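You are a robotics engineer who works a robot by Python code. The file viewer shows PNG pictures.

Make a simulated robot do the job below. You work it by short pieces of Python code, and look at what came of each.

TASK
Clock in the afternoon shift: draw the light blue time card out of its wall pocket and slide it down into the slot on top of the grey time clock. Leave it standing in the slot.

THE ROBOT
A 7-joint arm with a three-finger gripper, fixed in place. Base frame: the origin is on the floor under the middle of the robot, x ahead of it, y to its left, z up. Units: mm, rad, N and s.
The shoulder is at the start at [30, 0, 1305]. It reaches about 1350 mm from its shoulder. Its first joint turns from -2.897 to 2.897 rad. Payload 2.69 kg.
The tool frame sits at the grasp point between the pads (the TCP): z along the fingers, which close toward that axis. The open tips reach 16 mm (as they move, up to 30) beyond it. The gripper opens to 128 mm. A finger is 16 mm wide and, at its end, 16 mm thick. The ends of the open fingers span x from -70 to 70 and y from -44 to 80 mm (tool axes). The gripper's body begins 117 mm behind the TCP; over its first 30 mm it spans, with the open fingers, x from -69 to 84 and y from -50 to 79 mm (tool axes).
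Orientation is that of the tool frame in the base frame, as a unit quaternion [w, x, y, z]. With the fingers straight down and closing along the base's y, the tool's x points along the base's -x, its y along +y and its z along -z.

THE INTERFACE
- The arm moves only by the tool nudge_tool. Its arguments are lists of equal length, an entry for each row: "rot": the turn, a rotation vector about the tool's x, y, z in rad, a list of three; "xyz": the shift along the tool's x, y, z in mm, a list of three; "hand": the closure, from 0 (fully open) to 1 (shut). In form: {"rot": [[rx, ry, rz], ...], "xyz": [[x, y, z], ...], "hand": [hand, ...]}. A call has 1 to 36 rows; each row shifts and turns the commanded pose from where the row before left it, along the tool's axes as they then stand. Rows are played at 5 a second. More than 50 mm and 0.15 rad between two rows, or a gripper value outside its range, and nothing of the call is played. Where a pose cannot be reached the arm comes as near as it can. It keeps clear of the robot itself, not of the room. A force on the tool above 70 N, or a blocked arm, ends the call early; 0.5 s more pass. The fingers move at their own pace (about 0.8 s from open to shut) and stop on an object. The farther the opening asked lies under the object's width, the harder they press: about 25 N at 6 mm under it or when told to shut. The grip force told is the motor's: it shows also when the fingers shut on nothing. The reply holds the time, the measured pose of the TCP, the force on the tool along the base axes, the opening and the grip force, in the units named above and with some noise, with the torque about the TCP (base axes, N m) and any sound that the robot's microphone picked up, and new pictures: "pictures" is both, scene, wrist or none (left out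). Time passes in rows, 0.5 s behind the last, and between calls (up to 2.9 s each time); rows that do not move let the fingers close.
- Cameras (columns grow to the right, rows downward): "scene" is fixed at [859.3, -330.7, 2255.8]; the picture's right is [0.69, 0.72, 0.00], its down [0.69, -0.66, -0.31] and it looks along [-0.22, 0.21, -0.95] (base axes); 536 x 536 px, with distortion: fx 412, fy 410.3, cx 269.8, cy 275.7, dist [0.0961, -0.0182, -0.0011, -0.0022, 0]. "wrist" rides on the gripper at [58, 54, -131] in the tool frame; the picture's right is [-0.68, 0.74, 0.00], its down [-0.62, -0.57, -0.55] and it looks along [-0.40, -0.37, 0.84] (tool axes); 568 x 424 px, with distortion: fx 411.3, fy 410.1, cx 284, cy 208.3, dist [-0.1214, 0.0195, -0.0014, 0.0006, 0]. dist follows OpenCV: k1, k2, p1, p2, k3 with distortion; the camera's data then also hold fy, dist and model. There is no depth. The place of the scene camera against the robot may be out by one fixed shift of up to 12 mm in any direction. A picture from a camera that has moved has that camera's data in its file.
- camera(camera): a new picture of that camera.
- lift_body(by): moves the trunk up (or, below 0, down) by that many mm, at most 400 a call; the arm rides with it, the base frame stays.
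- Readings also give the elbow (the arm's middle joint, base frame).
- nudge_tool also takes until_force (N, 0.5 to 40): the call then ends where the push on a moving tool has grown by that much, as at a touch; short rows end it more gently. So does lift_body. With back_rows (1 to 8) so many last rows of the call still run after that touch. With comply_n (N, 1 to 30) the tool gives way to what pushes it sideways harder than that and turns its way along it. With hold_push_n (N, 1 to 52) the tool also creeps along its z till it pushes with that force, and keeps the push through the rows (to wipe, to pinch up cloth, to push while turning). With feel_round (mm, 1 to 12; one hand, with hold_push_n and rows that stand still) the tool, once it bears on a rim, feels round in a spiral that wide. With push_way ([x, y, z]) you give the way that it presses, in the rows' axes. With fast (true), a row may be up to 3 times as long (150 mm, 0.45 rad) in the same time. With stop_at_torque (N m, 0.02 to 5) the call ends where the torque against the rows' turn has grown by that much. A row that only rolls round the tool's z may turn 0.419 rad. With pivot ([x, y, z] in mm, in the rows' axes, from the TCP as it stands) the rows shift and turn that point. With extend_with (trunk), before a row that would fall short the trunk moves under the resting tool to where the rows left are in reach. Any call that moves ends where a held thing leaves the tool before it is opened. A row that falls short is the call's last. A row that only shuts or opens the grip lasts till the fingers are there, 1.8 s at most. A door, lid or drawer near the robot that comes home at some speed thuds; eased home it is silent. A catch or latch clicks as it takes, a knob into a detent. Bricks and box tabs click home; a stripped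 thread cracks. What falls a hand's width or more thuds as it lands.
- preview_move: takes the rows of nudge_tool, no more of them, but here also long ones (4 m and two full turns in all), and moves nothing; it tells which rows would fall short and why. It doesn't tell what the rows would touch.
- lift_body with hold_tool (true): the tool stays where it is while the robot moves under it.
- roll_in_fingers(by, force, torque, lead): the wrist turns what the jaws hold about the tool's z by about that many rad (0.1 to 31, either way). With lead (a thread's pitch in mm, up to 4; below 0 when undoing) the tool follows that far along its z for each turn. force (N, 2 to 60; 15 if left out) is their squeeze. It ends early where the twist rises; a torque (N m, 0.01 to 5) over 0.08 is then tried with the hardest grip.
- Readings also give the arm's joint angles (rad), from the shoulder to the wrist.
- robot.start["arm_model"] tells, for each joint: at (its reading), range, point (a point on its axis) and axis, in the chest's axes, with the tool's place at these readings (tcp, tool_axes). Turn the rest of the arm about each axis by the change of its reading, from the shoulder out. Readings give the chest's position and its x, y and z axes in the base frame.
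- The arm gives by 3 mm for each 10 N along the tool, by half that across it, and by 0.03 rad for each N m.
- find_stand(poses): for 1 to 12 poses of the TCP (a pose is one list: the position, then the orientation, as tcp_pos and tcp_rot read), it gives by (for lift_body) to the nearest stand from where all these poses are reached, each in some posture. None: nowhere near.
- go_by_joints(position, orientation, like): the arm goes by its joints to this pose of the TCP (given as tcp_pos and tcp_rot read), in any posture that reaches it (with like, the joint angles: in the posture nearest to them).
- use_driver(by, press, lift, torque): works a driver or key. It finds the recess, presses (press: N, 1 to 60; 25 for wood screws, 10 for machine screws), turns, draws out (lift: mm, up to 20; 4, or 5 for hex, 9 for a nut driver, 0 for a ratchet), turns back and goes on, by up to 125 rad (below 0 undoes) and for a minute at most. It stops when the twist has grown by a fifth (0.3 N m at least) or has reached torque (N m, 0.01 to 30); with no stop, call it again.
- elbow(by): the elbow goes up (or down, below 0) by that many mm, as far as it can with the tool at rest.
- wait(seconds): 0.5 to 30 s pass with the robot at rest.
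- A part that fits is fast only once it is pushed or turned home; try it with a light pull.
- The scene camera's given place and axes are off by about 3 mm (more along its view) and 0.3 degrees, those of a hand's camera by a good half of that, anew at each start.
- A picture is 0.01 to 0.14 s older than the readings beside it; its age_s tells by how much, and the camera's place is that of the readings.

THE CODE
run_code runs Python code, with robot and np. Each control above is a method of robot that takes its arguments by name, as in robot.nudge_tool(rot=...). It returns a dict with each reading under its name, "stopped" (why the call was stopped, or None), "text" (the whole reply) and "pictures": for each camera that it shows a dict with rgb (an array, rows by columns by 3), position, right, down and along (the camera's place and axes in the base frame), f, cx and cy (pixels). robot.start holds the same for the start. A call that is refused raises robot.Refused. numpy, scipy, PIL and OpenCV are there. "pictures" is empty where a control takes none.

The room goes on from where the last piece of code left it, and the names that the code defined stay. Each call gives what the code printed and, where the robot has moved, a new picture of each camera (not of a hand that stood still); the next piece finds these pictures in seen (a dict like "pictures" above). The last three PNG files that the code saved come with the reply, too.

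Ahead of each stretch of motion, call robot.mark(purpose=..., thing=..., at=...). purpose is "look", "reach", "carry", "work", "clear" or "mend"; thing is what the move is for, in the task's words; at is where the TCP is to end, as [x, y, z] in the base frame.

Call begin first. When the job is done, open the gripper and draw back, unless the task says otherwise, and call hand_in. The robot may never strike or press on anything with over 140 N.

Request:
begin()

```text
The code runs in /workdir/runs/start0.
time_s: 0.0
tcp_pos: [432.9, -402.0, 1613.5]
tcp_rot: [0.0, 0.001, 1.0, 0.0]
ft_force: [0.5, 0.0, 0.5]
ft_torque: [0.0, 0.02, -0.02]
gripper_width: 127.9
grip_force: 0.0
joint angles: [0.784, -0.066, 0.19, 1.447, 0.0, 1.573, -0.784]
elbow: [70.6, -44.4, 1848.7]
trunk travel left (down, up): [-252.0, 98.0]
chest position: [0.6, -0.6, 1304.5]
chest axes: [[1.0, 0.0001, 0.0], [-0.0001, 1.0, 0.0], [0.0, 0.0, 1.0]]
at 0 s; pictures: scene, wrist
```

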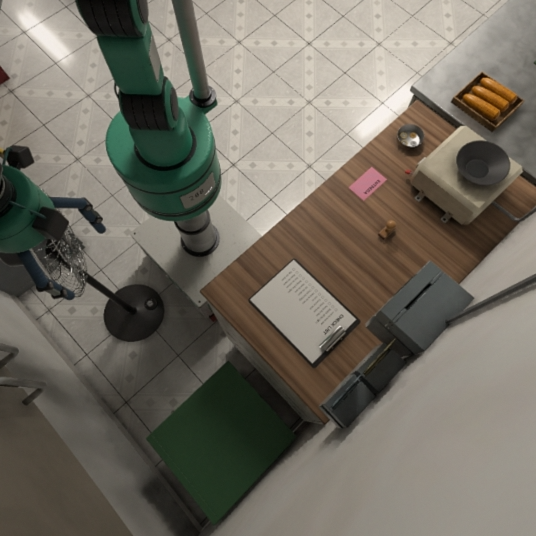

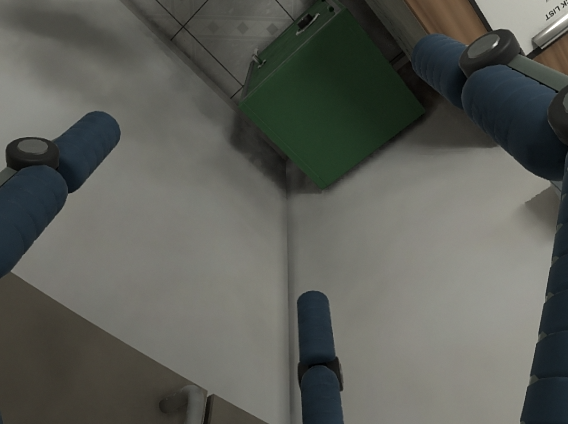

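```python
from PIL import Image
import cv2
s=robot.start
for k,v in s.items():
    if k!='pictures': print(k,v)
for c,p in s['pictures'].items():
    print(c,{k:v for k,v in p.items() if k!='rgb'})
ims=[robot.camera(camera='scene')['pictures']['scene']['rgb'].astype(float) for i in range(6)]
im=np.mean(ims,0)
scene0=im.copy()
def crop(im,x0,y0,x1,y1,sc,name,gamma=1):
    a=np.clip(255*(np.asarray(im,float)/255)**gamma,0,255).astype(np.uint8)
    Image.fromarray(a[y0:y1,x0:x1]).resize(((x1-x0)*sc,(y1-y0)*sc),Image.BICUBIC).save(name)
crop(im,310,250,490,440,6,'a.png',0.6)
crop(im,0,0,536,536,2,'b.png',0.8)
```

```text
stopped None
text time_s: 0.0
tcp_pos: [432.9, -402.0, 1613.5]
tcp_rot: [0.0, 0.001, 1.0, 0.0]
ft_force: [0.5, 0.0, 0.5]
ft_torque: [0.0, 0.02, -0.02]
gripper_width: 127.9
grip_force: 0.0
joint angles: [0.784, -0.066, 0.19, 1.447, 0.0, 1.573, -0.784]
elbow: [70.6, -44.4, 1848.7]
trunk travel left (down, up): [-252.0, 98.0]
chest position: [0.6, -0.6, 1304.5]
chest axes: [[1.0, 0.0001, 0.0], [-0.0001, 1.0, 0.0], [0.0, 0.0, 1.0]]
time_s 0.0
tcp_pos [432.9, -402.0, 1613.5]
tcp_rot [0.0, 0.001, 1.0, 0.0]
ft_force [0.5, 0.0, 0.5]
ft_torque [0.0, 0.02, -0.02]
gripper_width 127.9
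grip_force 0.0
joint angles [0.784, -0.066, 0.19, 1.447, 0.0, 1.573, -0.784]
elbow [70.6, -44.4, 1848.7]
trunk travel left (down, up) [-252.0, 98.0]
chest position [0.6, -0.6, 1304.5]
chest axes [[1.0, 0.0001, 0.0], [-0.0001, 1.0, 0.0], [0.0, 0.0, 1.0]]
arm_model {'at': [0.78418, -0.06702, 0.18989, 1.44618, 0.0, 1.57237, -0.78435], 'range': [[-2.86234, 2.86234], [-1.46608, 2.05949], [-0.45379, 1.65806], [0.03491, 2.56563], [-2.86234, 2.86234], [-2.00713, 2.00713], [-3.00197, 3.00197]], 'point': [[29.9, 0.0, -177.7], [29.9, 0.0, 0.3], [16.9, 13.1, 275.3], [72.4, -42.3, 543.3], [187.6, -157.3, 588.5], [432.5, -401.6, 589.1], [432.5, -401.7, 519.1]], 'axis': [[0.0, 0.0, -1.0], [0.7063, 0.7079, 0.0], [0.7063, 0.7079, 0.0], [0.7063, 0.7079, 0.0], [0.7079, -0.7063, 0.0016], [0.7063, 0.7079, 0.0], [0.0, -0.0001, -1.0]], 'slides': [False, False, False, False, False, False, False], 'tcp': [432.5, -401.7, 309.1], 'tool_axes': [[-1.0, 0.0, 0.0], [0.0, 1.0, -0.0001], [0.0, -0.0001, -1.0]]}
scene {'position': array([ 859.3, -330.7, 2255.8]), 'right': array([0.6911, 0.7228, 0.    ]), 'down': array([ 0.6871, -0.657 , -0.3101]), 'along': array([-0.2241,  0.2143, -0.9507]), 'f': 412.0, 'cx': 269.8, 'cy': 275.7, 'fy': 410.3, 'dist': array([ 0.0961, -0.0182, -0.0011, -0.0022,  0.    ]), 'model': 'radial', 'age_s': 0.101}
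wrist {'position': array([ 373.4, -347.9, 1744.2]), 'right': array([ 6.768e-01,  7.362e-01, -2.000e-04]), 'down': array([ 0.616, -0.566,  0.548]), 'along': array([ 0.4033, -0.3709, -0.8365]), 'f': 411.3, 'cx': 284.0, 'cy': 208.3, 'fy': 410.1, 'dist': array([-0.1214,  0.0195, -0.0014,  0.0006,  0.    ]), 'model': 'radial', 'age_s': 0.034}
at 0 s; pictures: a.png, b.png
```

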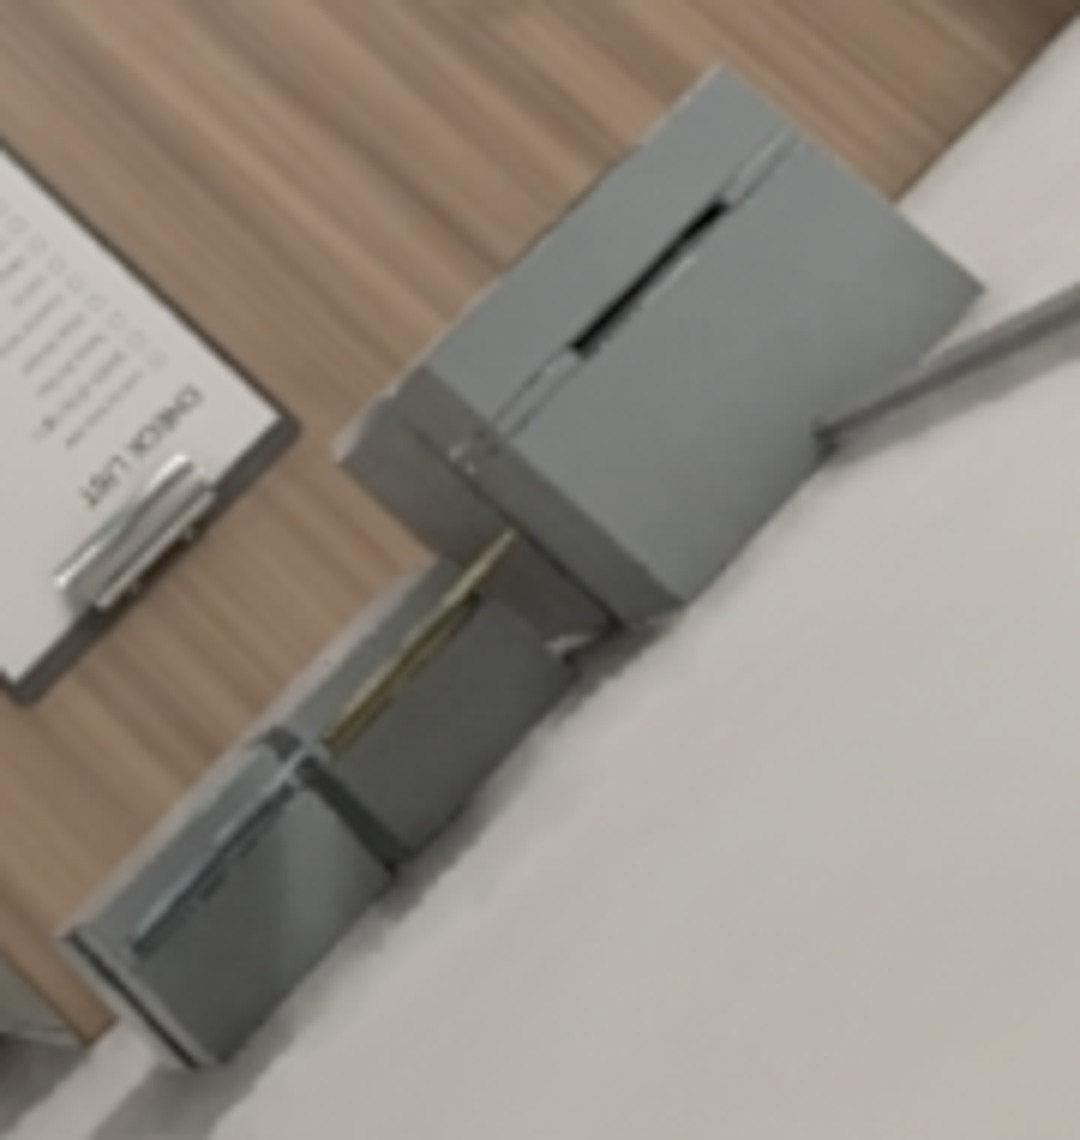

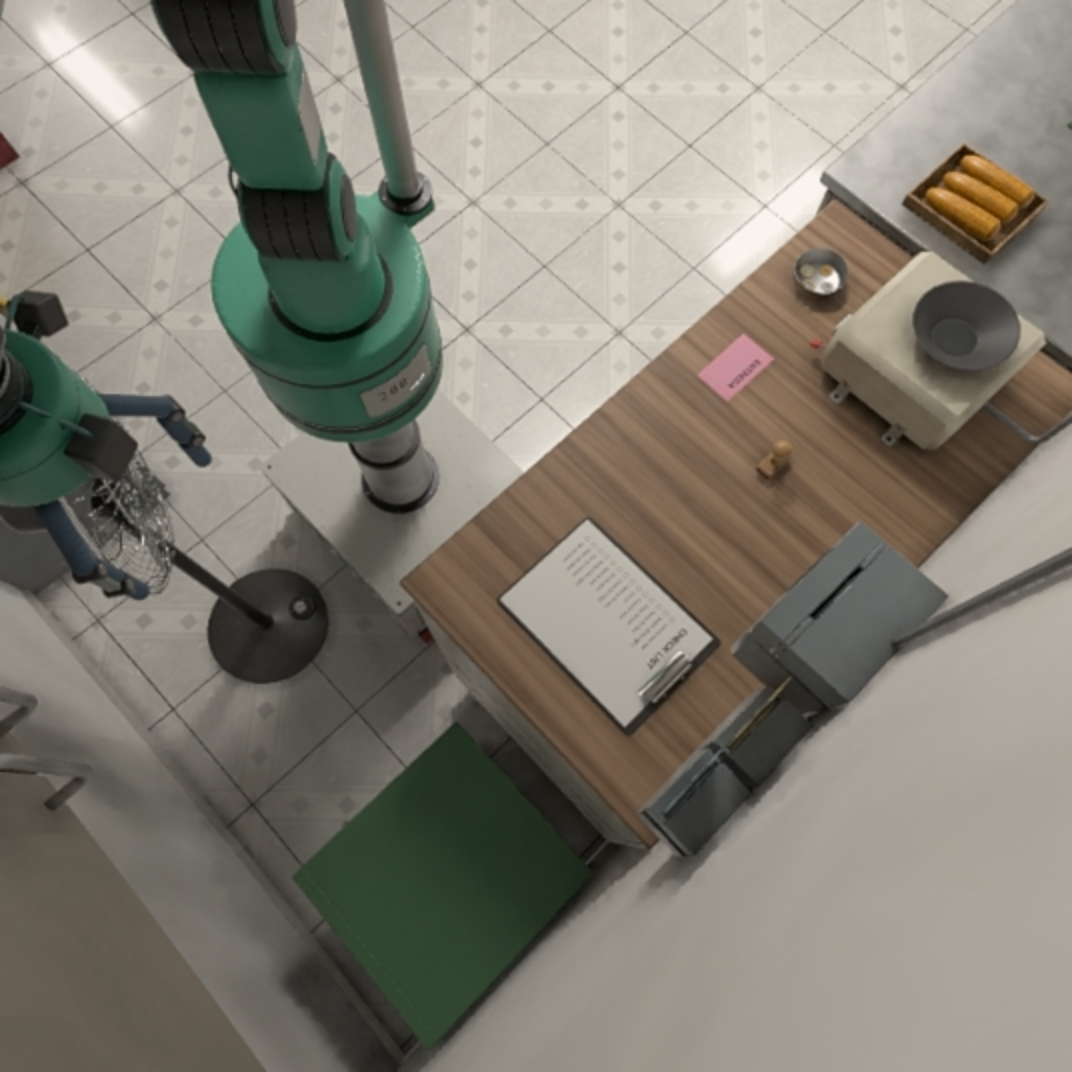

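```python
from scipy.spatial.transform import Rotation as Rot
np.set_printoptions(precision=3,suppress=True,linewidth=150)
def Kof(p): return np.array([[p['f'],0,p['cx']],[0,p['fy'],p['cy']],[0,0,1.]])
def Rof(p): return np.array([p['right'],p['down'],p['along']]).T
def ray(p,u,v):
    q=cv2.undistortPointsIter(np.array([[[u,v]]],float),Kof(p),np.array(p['dist']),None,None,(3,50,1e-9))[0,0]
    d=Rof(p)@np.array([q[0],q[1],1]); return np.array(p['position']),d/np.linalg.norm(d)
def hit(p,u,v,ax,val):
    o,d=ray(p,u,v); return o+d*(val-o[ax])/d[ax]
def proj(p,P):
    P=np.atleast_2d(np.array(P,float)); c=(P-p['position'])@np.linalg.inv(Rof(p)).T
    return cv2.projectPoints(c,np.zeros(3),np.zeros(3),Kof(p),np.array(p['dist']))[0][:,0]
def tri(*obs):
    A=np.zeros((3,3));b=np.zeros(3)
    rs=[ray(*o) for o in obs]
    for o,d in rs:
        M=np.eye(3)-np.outer(d,d);A+=M;b+=M@o
    P=np.linalg.solve(A,b)
    return P,[round(float(np.linalg.norm(np.cross(P-o,d))),2) for o,d in rs]
S=s['pictures']['scene'];W0=s['pictures']['wrist']
print('floor corner',hit(S,203,530,2,0))
print('green top',tri((S,214,523),(W0,324,189)),tri((S,294,437),(W0,427,110)),tri((S,147,439),(W0,238,108)),tri((S,228,362),(W0,347,9)))
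def cs(x,y): return (310+(x+.5)/6-.5,250+(y+.5)/6-.5)
print('clip',tri((S,*cs(60,590)),(W0,533,43)))
for z in [800,850,900,950]: print('desk wall',hit(S,*cs(85,1045),2,z),hit(S,*cs(900,200),2,z),hit(S,201,291,2,z))
pts={'clockBL':(683,600),'clockBR':(985,290),'clockFR':(722,63),'clockFL':(420,362),'slotL':(578,352),'slotR':(722,203),'blueL':(135,945),'blueR':(320,745),'yelL':(330,745),'yelR':(512,535),'pocketBL':(215,1065),'pocketBR':(395,875),'pocketFL':(65,930)}
for z in [1200,1300,1400]:
    for k,v in pts.items(): print(z,k,hit(S,*cs(*v),2,z))
crop(W0['rgb'],400,0,568,260,4,'a.png',0.6)
```

```text
floor corner [1018.738 -911.562    0.   ]
green top (array([ 992.727, -732.401,  530.771]), [0.94, 0.94]) (array([ 992.619, -320.071,  526.012]), [8.34, 8.34]) (array([ 599.316, -748.593,  494.772]), [3.61, 3.61]) (array([ 599.625, -319.821,  498.978]), [4.14, 4.14])
clip (array([831.023, -75.01 , 893.435]), [3.44, 3.44])
desk wall [1011.012 -229.594  800.   ] [1013.503  477.041  800.   ] [ 384.975 -225.368  800.   ]
desk wall [1005.802 -233.067  850.   ] [1008.207  449.299  850.   ] [ 401.266 -228.985  850.   ]
desk wall [1000.591 -236.539  900.   ] [1002.911  421.557  900.   ] [ 417.557 -232.603  900.   ]
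desk wall [ 995.38  -240.012  950.   ] [997.615 393.815 950.   ] [ 433.848 -236.221  950.   ]
1200 clockBL [1019.462   50.972 1200.   ]
1200 clockBR [1021.319  248.384 1200.   ]
1200 clockFR [ 876.973  250.123 1200.   ]
1200 clockFL [ 876.707   49.22  1200.   ]
1200 slotL [ 920.421  101.745 1200.   ]
1200 slotR [ 919.319  198.865 1200.   ]
1200 blueL [ 957.325 -215.649 1200.   ]
1200 blueR [ 956.02 -103.2  1200.  ]
1200 yelL [ 958.835 -100.208 1200.   ]
1200 yelR [ 953.231   20.409 1200.   ]
1200 pocketBL [1009.632 -225.29  1200.   ]
1200 pocketBR [1010.934 -119.475 1200.   ]
1200 pocketFL [ 934.025 -231.998 1200.   ]
1300 clockBL [1004.292   14.822 1300.   ]
1300 clockBR [1005.974  193.536 1300.   ]
1300 clockFR [ 875.299  195.11  1300.   ]
1300 clockFL [ 875.058   13.236 1300.   ]
1300 slotL [ 914.632   60.786 1300.   ]
1300 slotR [ 913.635  148.707 1300.   ]
1300 blueL [ 948.041 -226.546 1300.   ]
1300 blueR [ 946.859 -124.747 1300.   ]
1300 yelL [ 949.407 -122.039 1300.   ]
1300 yelR [ 944.335  -12.846 1300.   ]
1300 pocketBL [ 995.393 -235.273 1300.   ]
1300 pocketBR [ 996.572 -139.481 1300.   ]
1300 pocketFL [ 926.947 -241.346 1300.   ]
1400 clockBL [ 989.122  -21.328 1400.   ]
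1400 clockBR [ 990.628  138.688 1400.   ]
1400 clockFR [ 873.625  140.098 1400.   ]
1400 clockFL [ 873.41   -22.748 1400.   ]
1400 slotL [ 908.843   19.827 1400.   ]
1400 slotR [ 907.95   98.55 1400.  ]
1400 blueL [ 938.757 -237.443 1400.   ]
1400 blueR [ 937.699 -146.295 1400.   ]
1400 yelL [ 939.98 -143.87 1400.  ]
1400 yelR [ 935.438  -46.102 1400.   ]
1400 pocketBL [ 981.155 -245.257 1400.   ]
1400 pocketBR [ 982.21  -159.487 1400.   ]
1400 pocketFL [ 919.87  -250.695 1400.   ]
at 0 s; pictures: a.png
```

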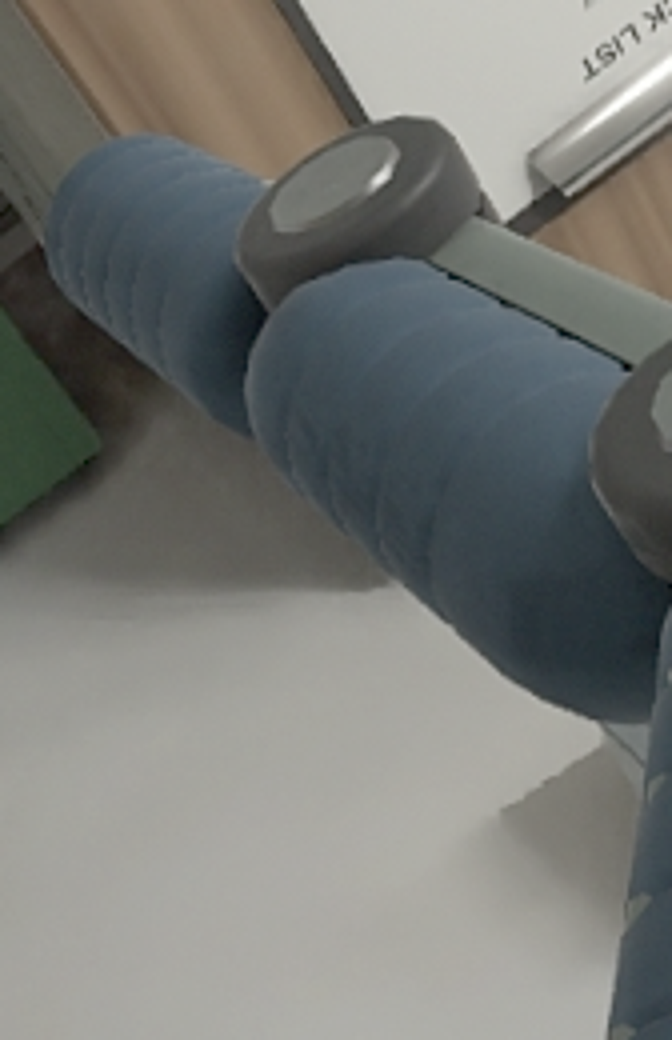

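```python
def q2R(q): return Rot.from_quat([q[1],q[2],q[3],q[0]])
cmd={'p':np.array(s['tcp_pos'],float),'R':q2R(s['tcp_rot']),'h':0.0}
def plan(wps,step=35,rstep=0.12,start=None):
    st=start or cmd
    p,R,h=st['p'].copy(),st['R'],st['h']
    rows={'rot':[],'xyz':[],'hand':[]}
    for wp in wps:
        P,Q,H=wp[:3]; stp=wp[3] if len(wp)>3 else step
        P=np.array(P,float); Q=R if Q is None else Q; H=h if H is None else H
        rv=(R.inv()*Q).as_rotvec()
        n=max(1,int(np.ceil(np.linalg.norm(P-p)/stp)),int(np.ceil(np.linalg.norm(rv)/rstep)))
        d=(P-p)/n;h0=h
        for i in range(n):
            rows['xyz'].append([float(a) for a in R.inv().apply(d)]);rows['rot'].append([float(a) for a in rv/n]);rows['hand'].append(float(h0+(H-h0)*(i+1)/n))
            R=R*Rot.from_rotvec(rv/n)
        p=P;h=H
    return rows,{'p':p,'R':R,'h':h}
def go(wps,step=35,rstep=0.12,**kw):
    rows,end=plan(wps,step,rstep)
    r=robot.nudge_tool(**rows,**kw)
    cmd.update(end)
    print(r['text'])
    if r['stopped']:
        cmd['p']=np.array(r['tcp_pos'],float);cmd['R']=q2R(r['tcp_rot'])
    return r
Rd=Rot.from_matrix(np.array([[0,-1,0],[-1,0,0],[0,0,-1]]).T)
rows,end=plan([([790,-245,1480],Rd,0)])
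print(robot.preview_move(**rows)['text'])
rows,end=plan([([790,-245,1480],Rd,0),([940,-185,1340],Rd,0),([930,-185,1500],Rd,0),([914,105,1500],Rd,0),([914,105,1380],Rd,0)],step=200,rstep=1)
print(robot.preview_move(**rows)['text'])
```

```text
every row is in reach
every row is in reach
at 0 s; pictures: scene, wrist
```

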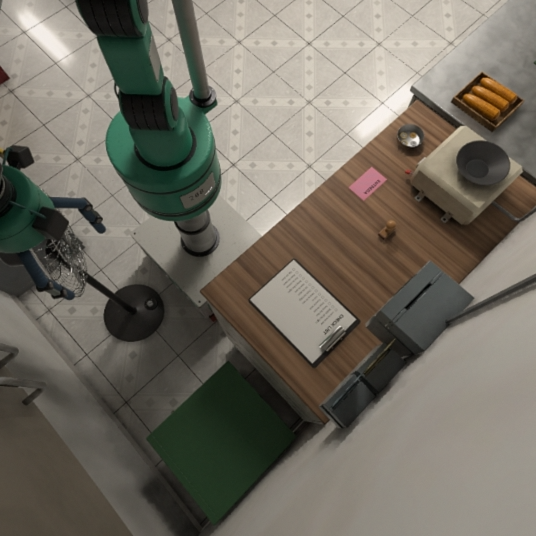

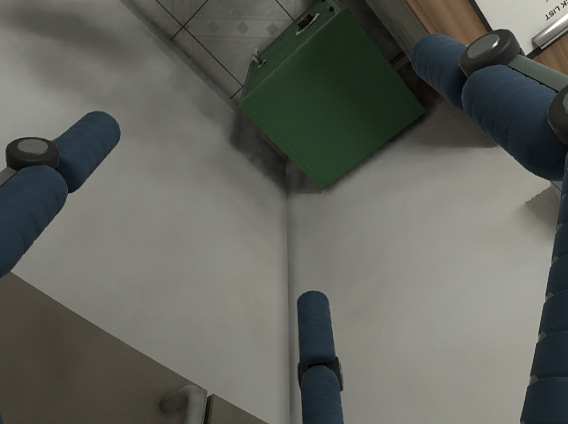

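```python
robot.mark(purpose='reach',thing='light blue time card',at=[790,-245,1480])
r=go([([790,-245,1480],Rd,0)],step=35,rstep=0.125)
def snap(c,n=4):
    ps=[robot.camera(camera=c)['pictures'][c] for i in range(n)]
    p=dict(ps[-1]);p['rgb']=np.mean([q['rgb'].astype(float) for q in ps],0)
    for k in ['position','right','down','along']: p[k]=np.mean([q[k] for q in ps],0)
    return p
W1=snap('wrist');S1=snap('scene')
crop(W1['rgb'],0,0,568,424,2,'a.png',0.8)
```

```text
time_s: 3.9
tcp_pos: [787.9, -243.7, 1479.8]
tcp_rot: [0.002, 0.708, -0.707, 0.002]
ft_force: [-0.1, -0.2, -0.4]
ft_torque: [0.01, 0.01, -0.04]
gripper_width: 127.9
grip_force: 0.1
joint angles: [0.309, 0.368, 0.199, 1.112, -0.005, 1.461, -1.881]
elbow: [301.7, -88.9, 1769.8]
joints allow a turn about the tool's z of: [4.887, -1.047]
trunk travel left (down, up): [-252.0, 98.0]
chest position: [0.4, -0.5, 1304.5]
chest axes: [[1.0, 0.0001, 0.0001], [-0.0001, 1.0, 0.0], [-0.0001, 0.0, 1.0]]
at 4 s; pictures: scene, wrist, a.png
```

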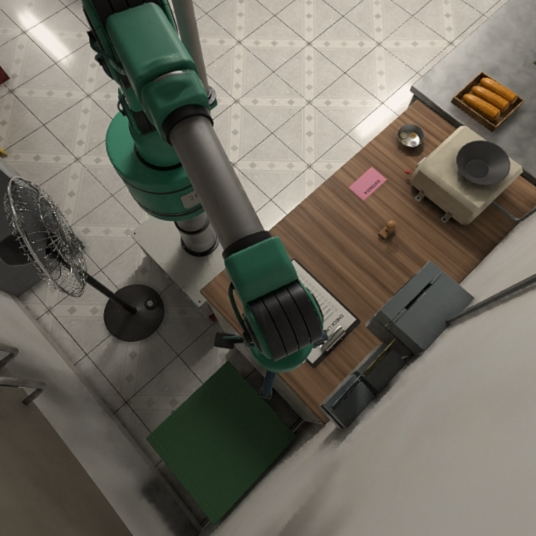

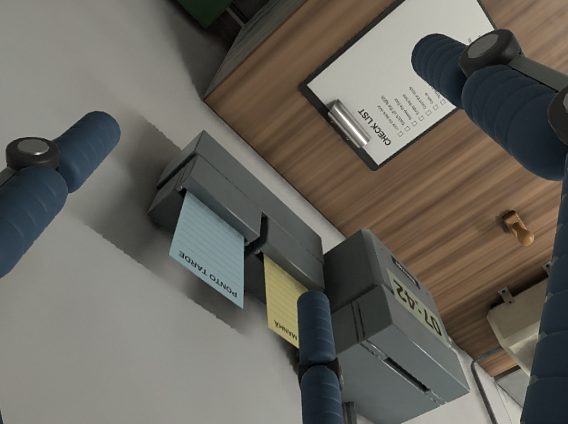

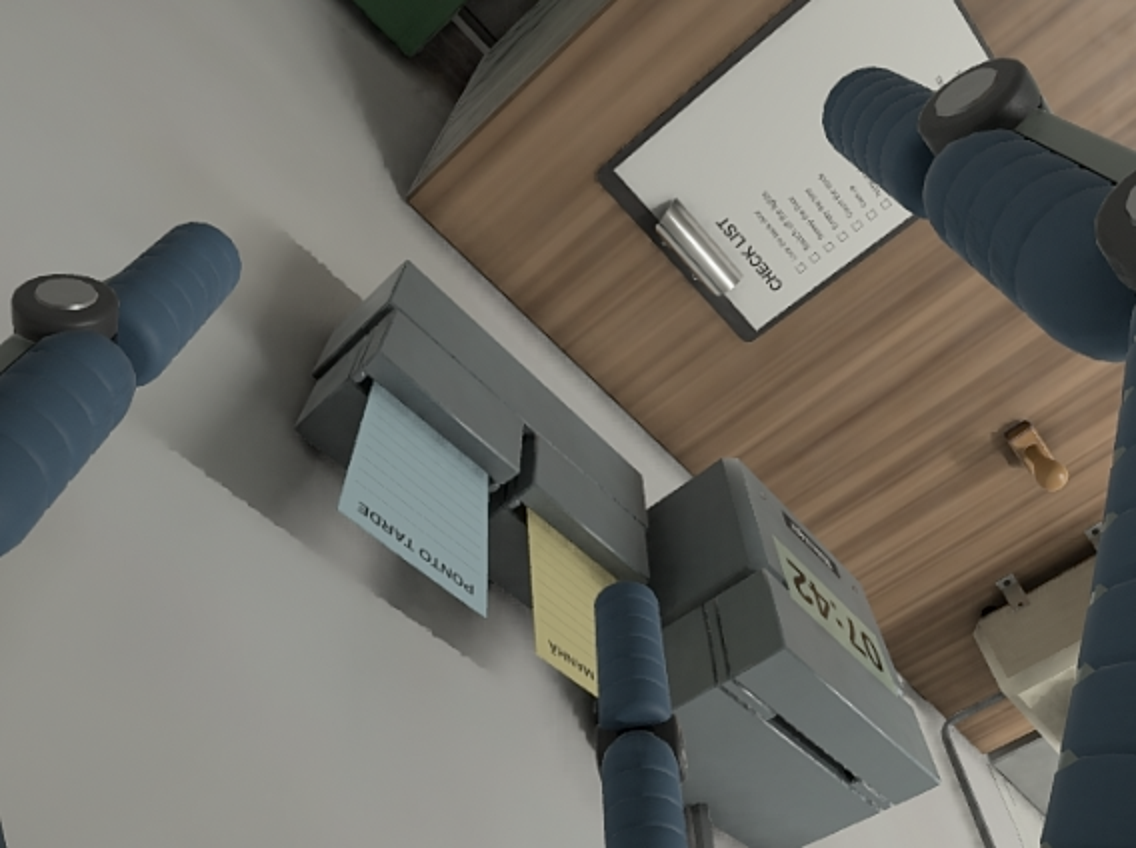

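```python
crop(W1['rgb'],140,120,300,320,6,'a.png',0.8)
crop(W1['rgb'],320,270,480,424,7,'b.png',0.8)
crop(scene0,315,330,415,435,10,'c.png',0.55)
```

```text
at 4 s; pictures: a.png, b.png, c.png
```

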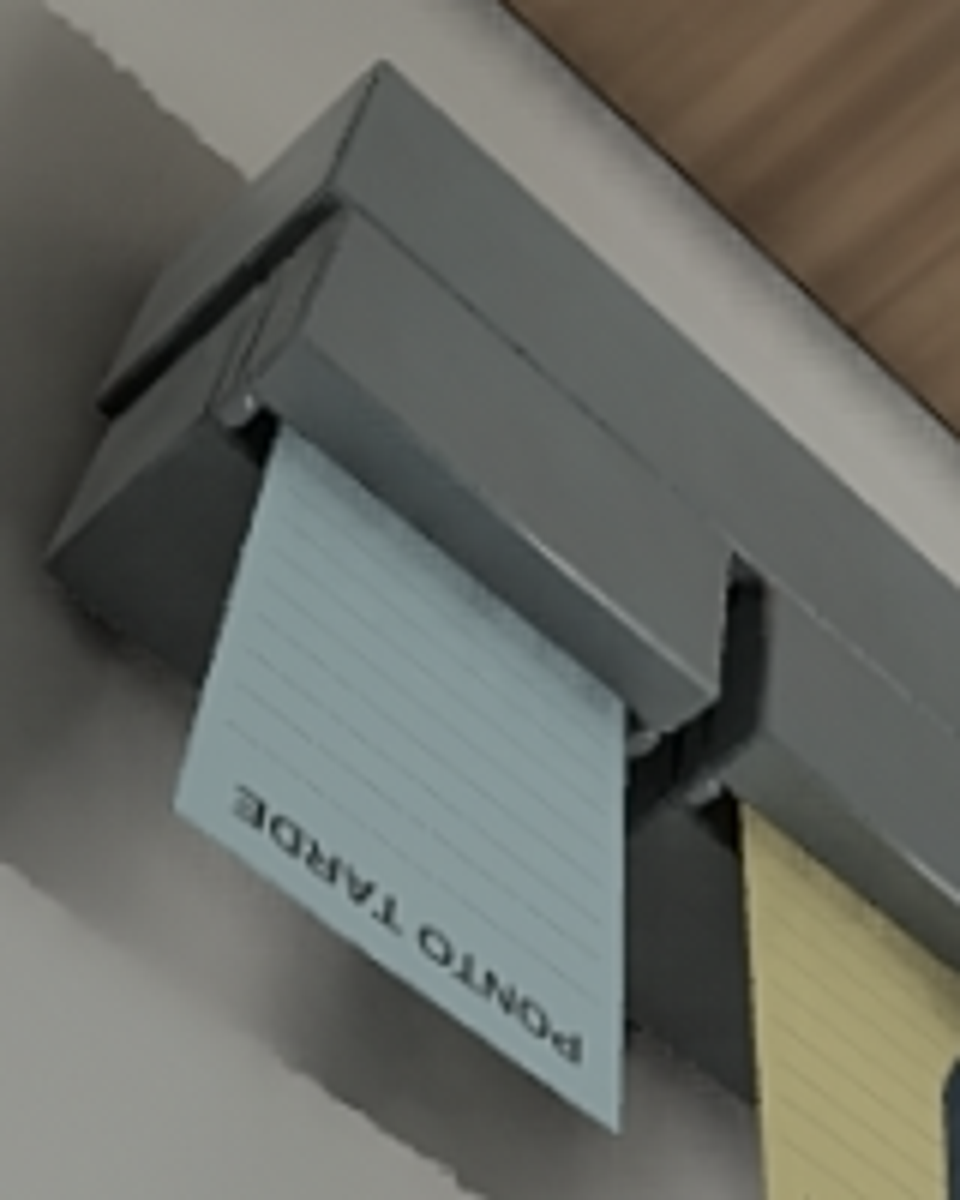

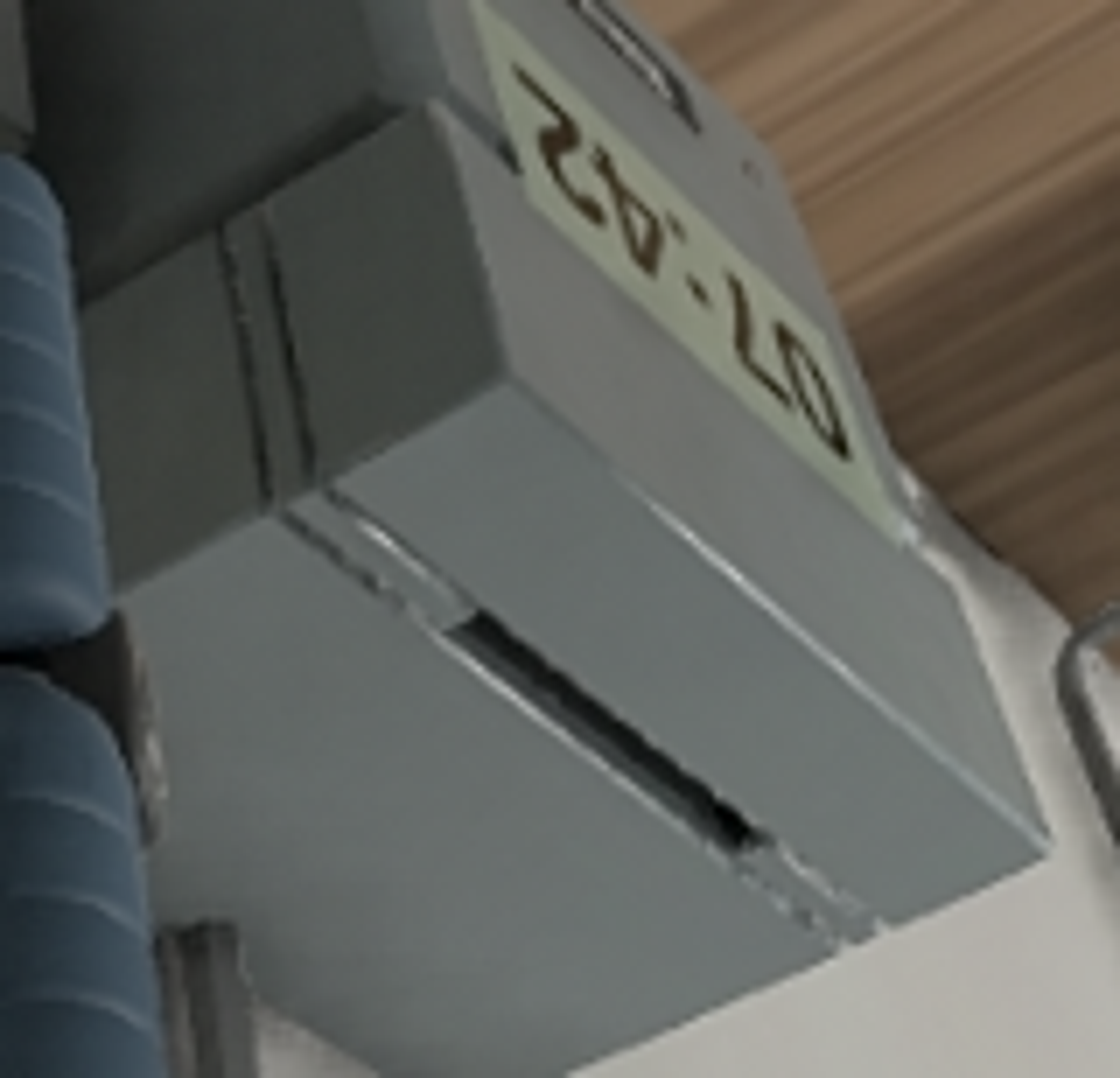

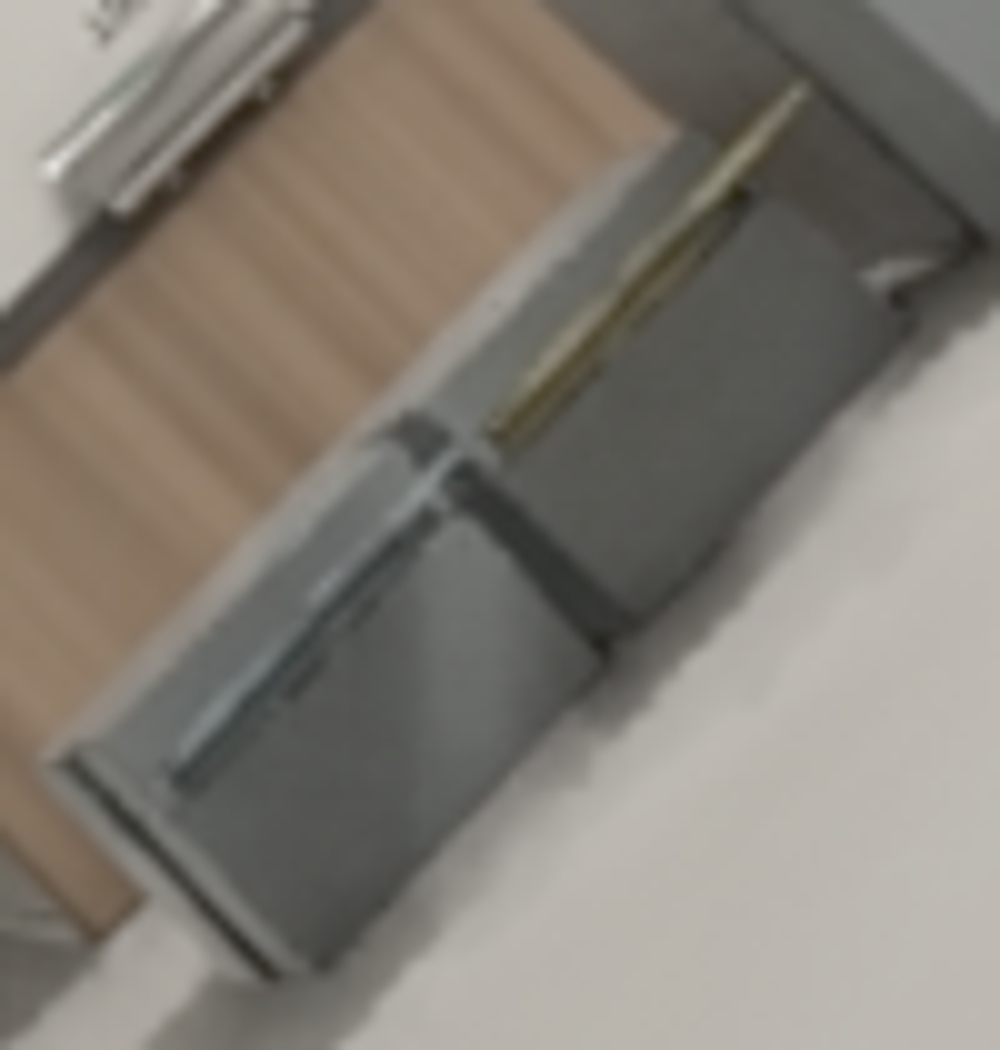

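```python
def un(x0,y0,sc): return lambda x,y:(x0+(x+.5)/sc-.5,y0+(y+.5)/sc-.5)
a=un(140,120,6);b=un(320,270,7);c=un(315,330,10)
print('cardTR',tri((S,*c(468,447)),(W1,*a(620,1137))))
print('pocketBL',tri((S,*c(320,975)),(W1,*a(45,570))))
print('baseFLtop',tri((S,*c(55,765)),(W1,*a(325,188))))
print('baseBLtop',tri((S,*c(272,985)),(W1,*a(97,405))))
print('clockFL',tri((S,*cs(420,362)),(W1,*b(507,378))))
print('clockFR',tri((S,*cs(722,63)),(W1,*b(1053,850))))
print('slotL',tri((S,*cs(578,352)),(W1,*b(460,622))))
print('slotR',tri((S,*cs(722,203)),(W1,*b(752,848))))
print('deskcorner',tri((S,*c(95,945)),(W1,203.5,99.5)))
for x in [945,950,955]:
    print(x,[hit(W1,*a(*q),0,x) for q in [(172,808),(620,1137),(281,422),(626,700)]])
for z in [1270,1280,1290,1300]:
    print(z,[hit(W1,*b(*q),2,z) for q in [(443,632),(480,608),(735,856),(772,838)]])
for z in [1200,1210,1220,1230]:
    print(z,[hit(W1,*a(*q),2,z) for q in [(45,570),(298,335),(716,700),(235,430),(265,405)]])
```

```text
cardTR (array([ 936.352, -139.054, 1370.859]), [4.72, 4.72])
pocketBL (array([1002.667, -226.347, 1257.372]), [2.8, 2.8])
baseFLtop (array([ 934.477, -232.472, 1208.317]), [3.4, 3.4])
baseBLtop (array([1004.226, -231.047, 1203.821]), [2.51, 2.51])
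clockFL (array([ 871.712,    2.145, 1336.277]), [3.32, 3.32])
clockFR (array([ 872.051,  177.538, 1334.438]), [2.94, 2.94])
slotL (array([ 910.334,   49.053, 1333.086]), [2.94, 2.94])
slotR (array([ 908.306,  132.243, 1336.913]), [3.75, 3.75])
deskcorner (array([1002.839, -231.769,  886.325]), [3.79, 3.79])
945 [array([ 945.   , -209.971, 1357.536]), array([ 945.   , -125.87 , 1358.037]), array([ 945.   , -215.717, 1262.219]), array([ 945.   , -135.94 , 1260.126])]
950 [array([ 950.   , -207.829, 1351.516]), array([ 950.   , -121.736, 1352.028]), array([ 950.   , -213.711, 1253.941]), array([ 950.   , -132.045, 1251.799])]
955 [array([ 955.   , -205.687, 1345.496]), array([ 955.   , -117.603, 1346.02 ]), array([ 955.   , -211.706, 1245.663]), array([ 955.   , -128.149, 1243.472])]
1270 [array([ 951.88 ,  131.265, 1270.   ]), array([ 942.474,  130.007, 1270.   ]), array([ 951.398,  241.044, 1270.   ]), array([ 942.249,  240.868, 1270.   ])]
1280 [array([ 945.5  ,  118.632, 1280.   ]), array([ 936.37 ,  117.411, 1280.   ]), array([ 945.033,  225.199, 1280.   ]), array([ 936.151,  225.028, 1280.   ])]
1290 [array([ 939.121,  105.999, 1290.   ]), array([ 930.266,  104.815, 1290.   ]), array([ 938.668,  209.353, 1290.   ]), array([ 930.054,  209.187, 1290.   ])]
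1300 [array([ 932.742,   93.366, 1300.   ]), array([ 924.162,   92.219, 1300.   ]), array([ 932.303,  193.508, 1300.   ]), array([ 923.956,  193.347, 1300.   ])]
1200 [array([1045.766, -211.111, 1200.   ]), array([ 965.313, -210.935, 1200.   ]), array([ 967.199,  -95.15 , 1200.   ]), array([ 990.706, -205.645, 1200.   ]), array([ 981.946, -205.265, 1200.   ])]
1210 [array([1038.191, -213.28 , 1210.   ]), array([ 959.692, -213.108, 1210.   ]), array([ 961.532, -100.135, 1210.   ]), array([ 984.468, -207.947, 1210.   ]), array([ 975.921, -207.576, 1210.   ])]
1220 [array([1030.616, -215.449, 1220.   ]), array([ 954.071, -215.281, 1220.   ]), array([ 955.865, -105.12 , 1220.   ]), array([ 978.23 , -210.248, 1220.   ]), array([ 969.896, -209.887, 1220.   ])]
1230 [array([1023.041, -217.617, 1230.   ]), array([ 948.45 , -217.454, 1230.   ]), array([ 950.199, -110.106, 1230.   ]), array([ 971.993, -212.55 , 1230.   ]), array([ 963.871, -212.197, 1230.   ])]
at 4 s; pictures: none, as the robot has not moved
```

```python
im=np.clip(255*(S1['rgb']/255)**0.6,0,255).astype(np.uint8)
x0,y0,sc=200,250,6
big=np.array(Image.fromarray(im[y0:420,x0:360]).resize((160*sc,170*sc),Image.BICUBIC))
Image.fromarray(big).save('b.png')
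tp=np.array(r['tcp_pos'])
for dz,rad,col in [(130,50,(255,0,0)),(180,50,(255,255,0)),(280,50,(0,255,255))]:
    t=np.linspace(0,2*np.pi,60)
    P=tp+np.c_[rad*np.cos(t),rad*np.sin(t),0*t+dz]
    for u,v in proj(S,P): cv2.circle(big,(int((u-x0+.5)*sc),int((v-y0+.5)*sc)),2,col,-1)
for P in [[62,-36,8],[-62,-36,8],[0,72,8],[58,54,-131]]:
    u,v=proj(S,tp+Rd.apply(P))[0];cv2.circle(big,(int((u-x0+.5)*sc),int((v-y0+.5)*sc)),5,(255,0,255),-1)
Image.fromarray(big).save('a.png')
crop(scene0,0,120,130,320,5,'c.png',0.6)
```

```text
at 4 s; pictures: b.png, a.png, c.png
```

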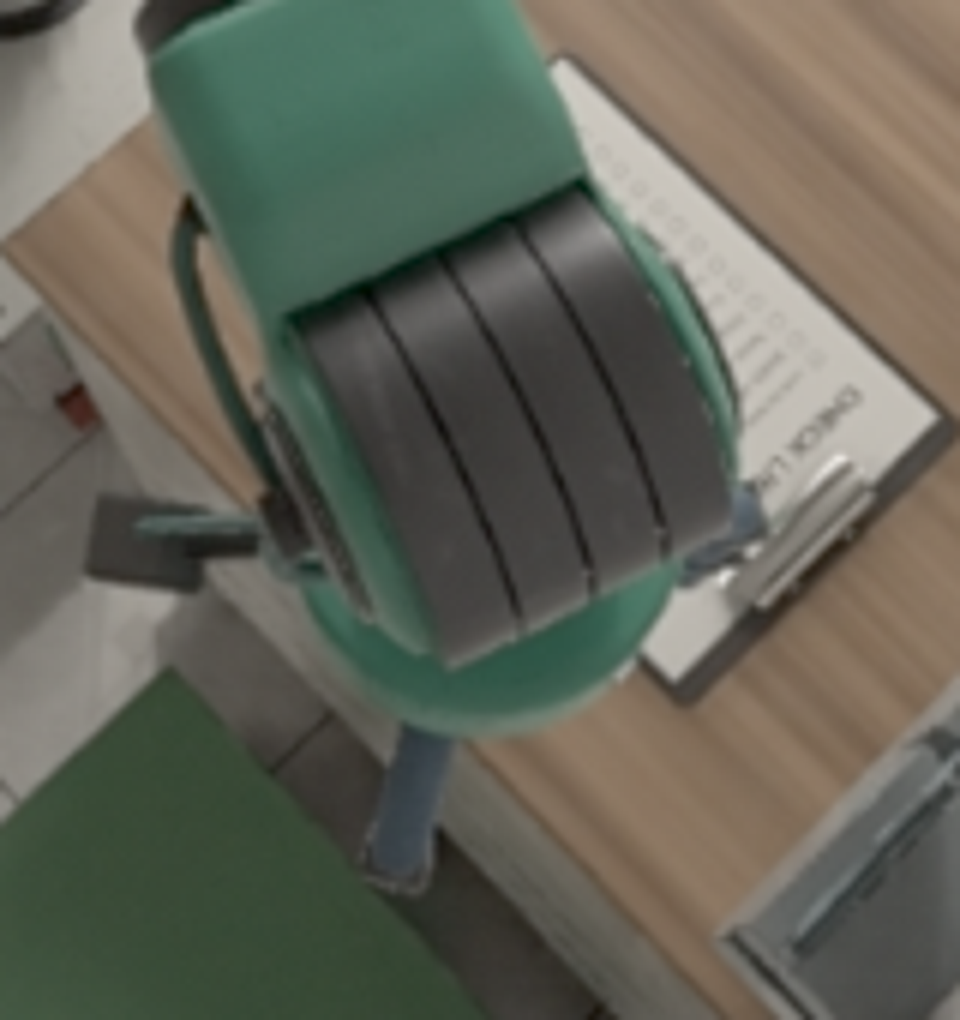

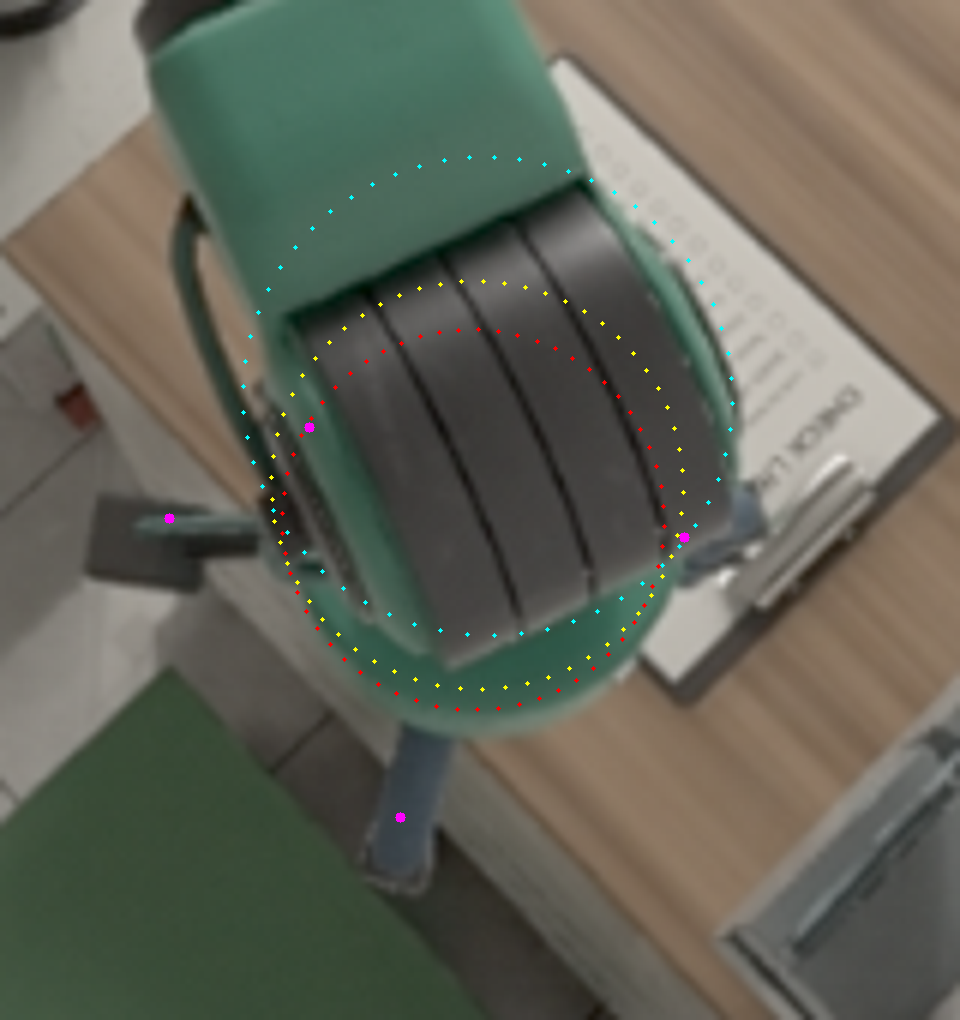

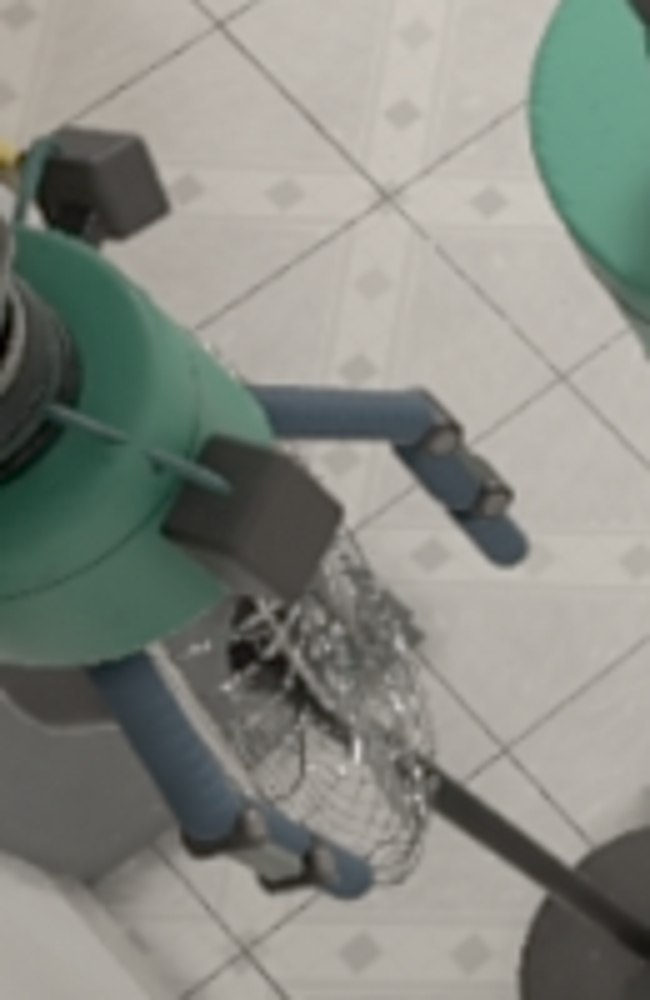

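```python
Rt=q2R(s['tcp_rot'])
camT=Rt.inv().apply(W0['position']-np.array(s['tcp_pos']));camR=Rt.inv().as_matrix()@Rof(W0)
print(camT,camR)
def wcam(p,R):
    q=dict(W0);M=R.as_matrix()@camR
    q['position']=np.array(p)+R.apply(camT);q['right'],q['down'],q['along']=M.T;return q
for P in ([895,-190,1425],[910,-183,1410],[920,-178,1405]):
    w=wcam(P,Rd)
    print(P,proj(w,[[943,-211,1360],[943,-127,1360],[908,48,1333],[908,135,1333],[1003,-222,1257]]).round().tolist())
for rr in (72,40,25,10):
    print(rr,[proj(w,np.array(P)+Rd.apply([rr*np.cos(t),rr*np.sin(t),20])).round().tolist() for t in np.radians([90,210,330])])
```

```text
[  59.608   53.981 -130.7  ] [[-0.675 -0.617 -0.404]
 [ 0.738 -0.565 -0.37 ]
 [ 0.    -0.548  0.837]]
[895, -190, 1425] [[192.0, 160.0], [296.0, 251.0], [466.0, 327.0], [507.0, 370.0], [157.0, 139.0]]
[910, -183, 1410] [[195.0, 145.0], [309.0, 246.0], [485.0, 328.0], [525.0, 373.0], [157.0, 128.0]]
[920, -178, 1405] [[199.0, 129.0], [317.0, 237.0], [496.0, 324.0], [536.0, 370.0], [158.0, 117.0]]
72 [[[433.0, 53.0]], [[315.0, 293.0]], [[112.0, 124.0]]]
40 [[[363.0, 109.0]], [[304.0, 245.0]], [[190.0, 145.0]]]
25 [[[332.0, 134.0]], [[297.0, 220.0]], [[226.0, 155.0]]]
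10 [[[303.0, 157.0]], [[290.0, 192.0]], [[262.0, 165.0]]]
at 4 s; pictures: none, as the robot has not moved
```

```python
robot.mark(purpose='reach',thing='light blue time card',at=[895,-190,1425])
r=go([([895,-190,1425],Rd,0.25)],step=28)
W2=snap('wrist');S2=snap('scene')
rr=robot.camera(camera='wrist');print(rr['text'])
crop(W2['rgb'],0,0,568,424,2,'a.png',0.8)
```

```text
time_s: 6.0
tcp_pos: [893.2, -188.8, 1423.1]
tcp_rot: [0.001, -0.707, 0.707, 0.002]
ft_force: [0.3, 0.3, -0.8]
ft_torque: [0.06, -0.02, 0.02]
gripper_width: 96.3
grip_force: 0.1
joint angles: [0.216, 0.588, 0.161, 0.913, 0.003, 1.482, -1.789]
elbow: [394.6, -80.8, 1705.4]
joints allow a turn about the tool's z of: [4.712, -1.222]
trunk travel left (down, up): [-252.0, 98.0]
chest position: [0.6, -0.5, 1304.5]
chest axes: [[1.0, 0.0001, -0.0001], [-0.0001, 1.0, 0.0], [0.0001, 0.0, 1.0]]
taken
at 6 s; pictures: scene, wrist, a.png
```

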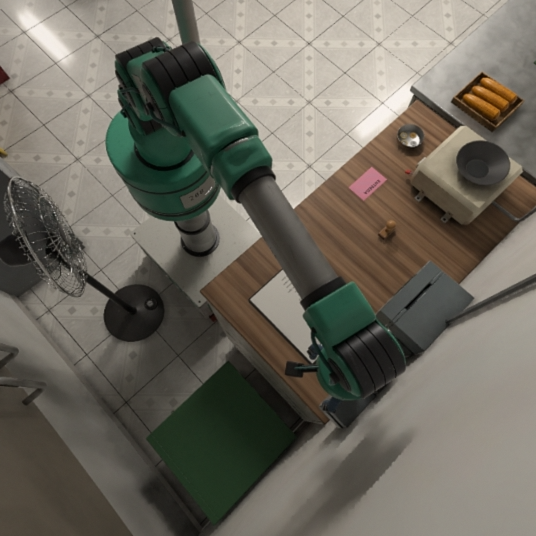

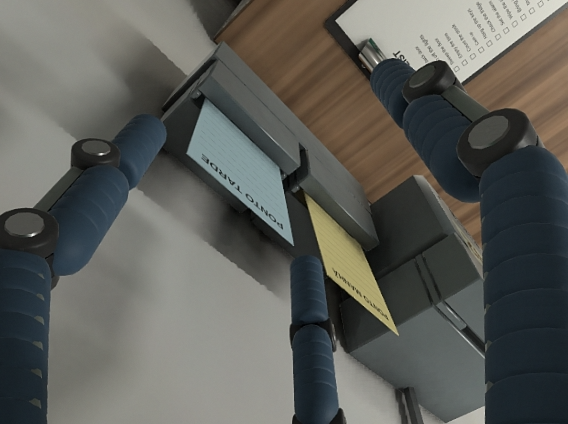

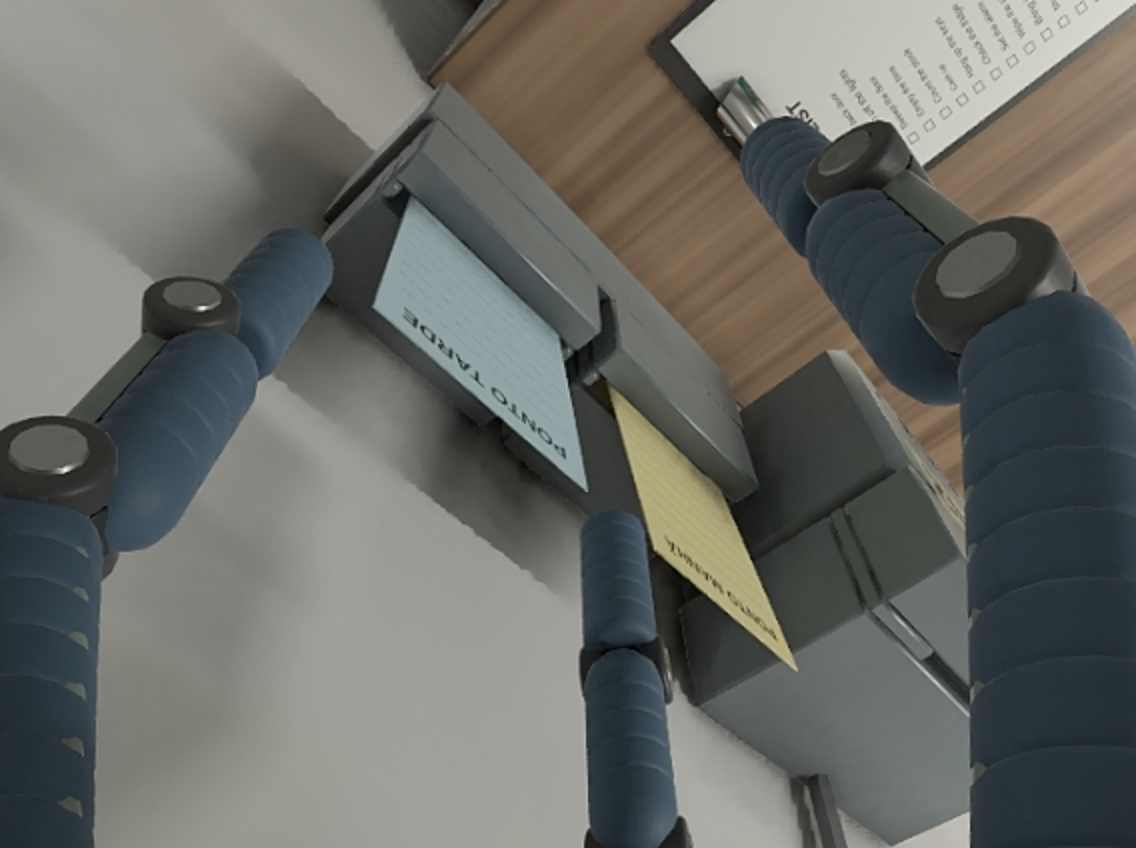

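```python
crop(W2['rgb'],150,30,330,260,5,'a.png',0.8)
crop(W2['rgb'],330,220,500,424,6,'b.png',0.8)
for w in (W0,W1,W2): print(w['position'],w['right'],w['along'])
```

```text
[ 373.4 -347.9 1744.2] [ 0.677  0.736 -0.   ] [ 0.403 -0.371 -0.837]
[ 733.9 -300.4 1611.7] [-0.736  0.677 -0.004] [ 0.371  0.399 -0.839]
[ 839.1 -248.2 1554.2] [-0.737  0.676  0.004] [ 0.369  0.407 -0.836]
at 6 s; pictures: a.png, b.png
```

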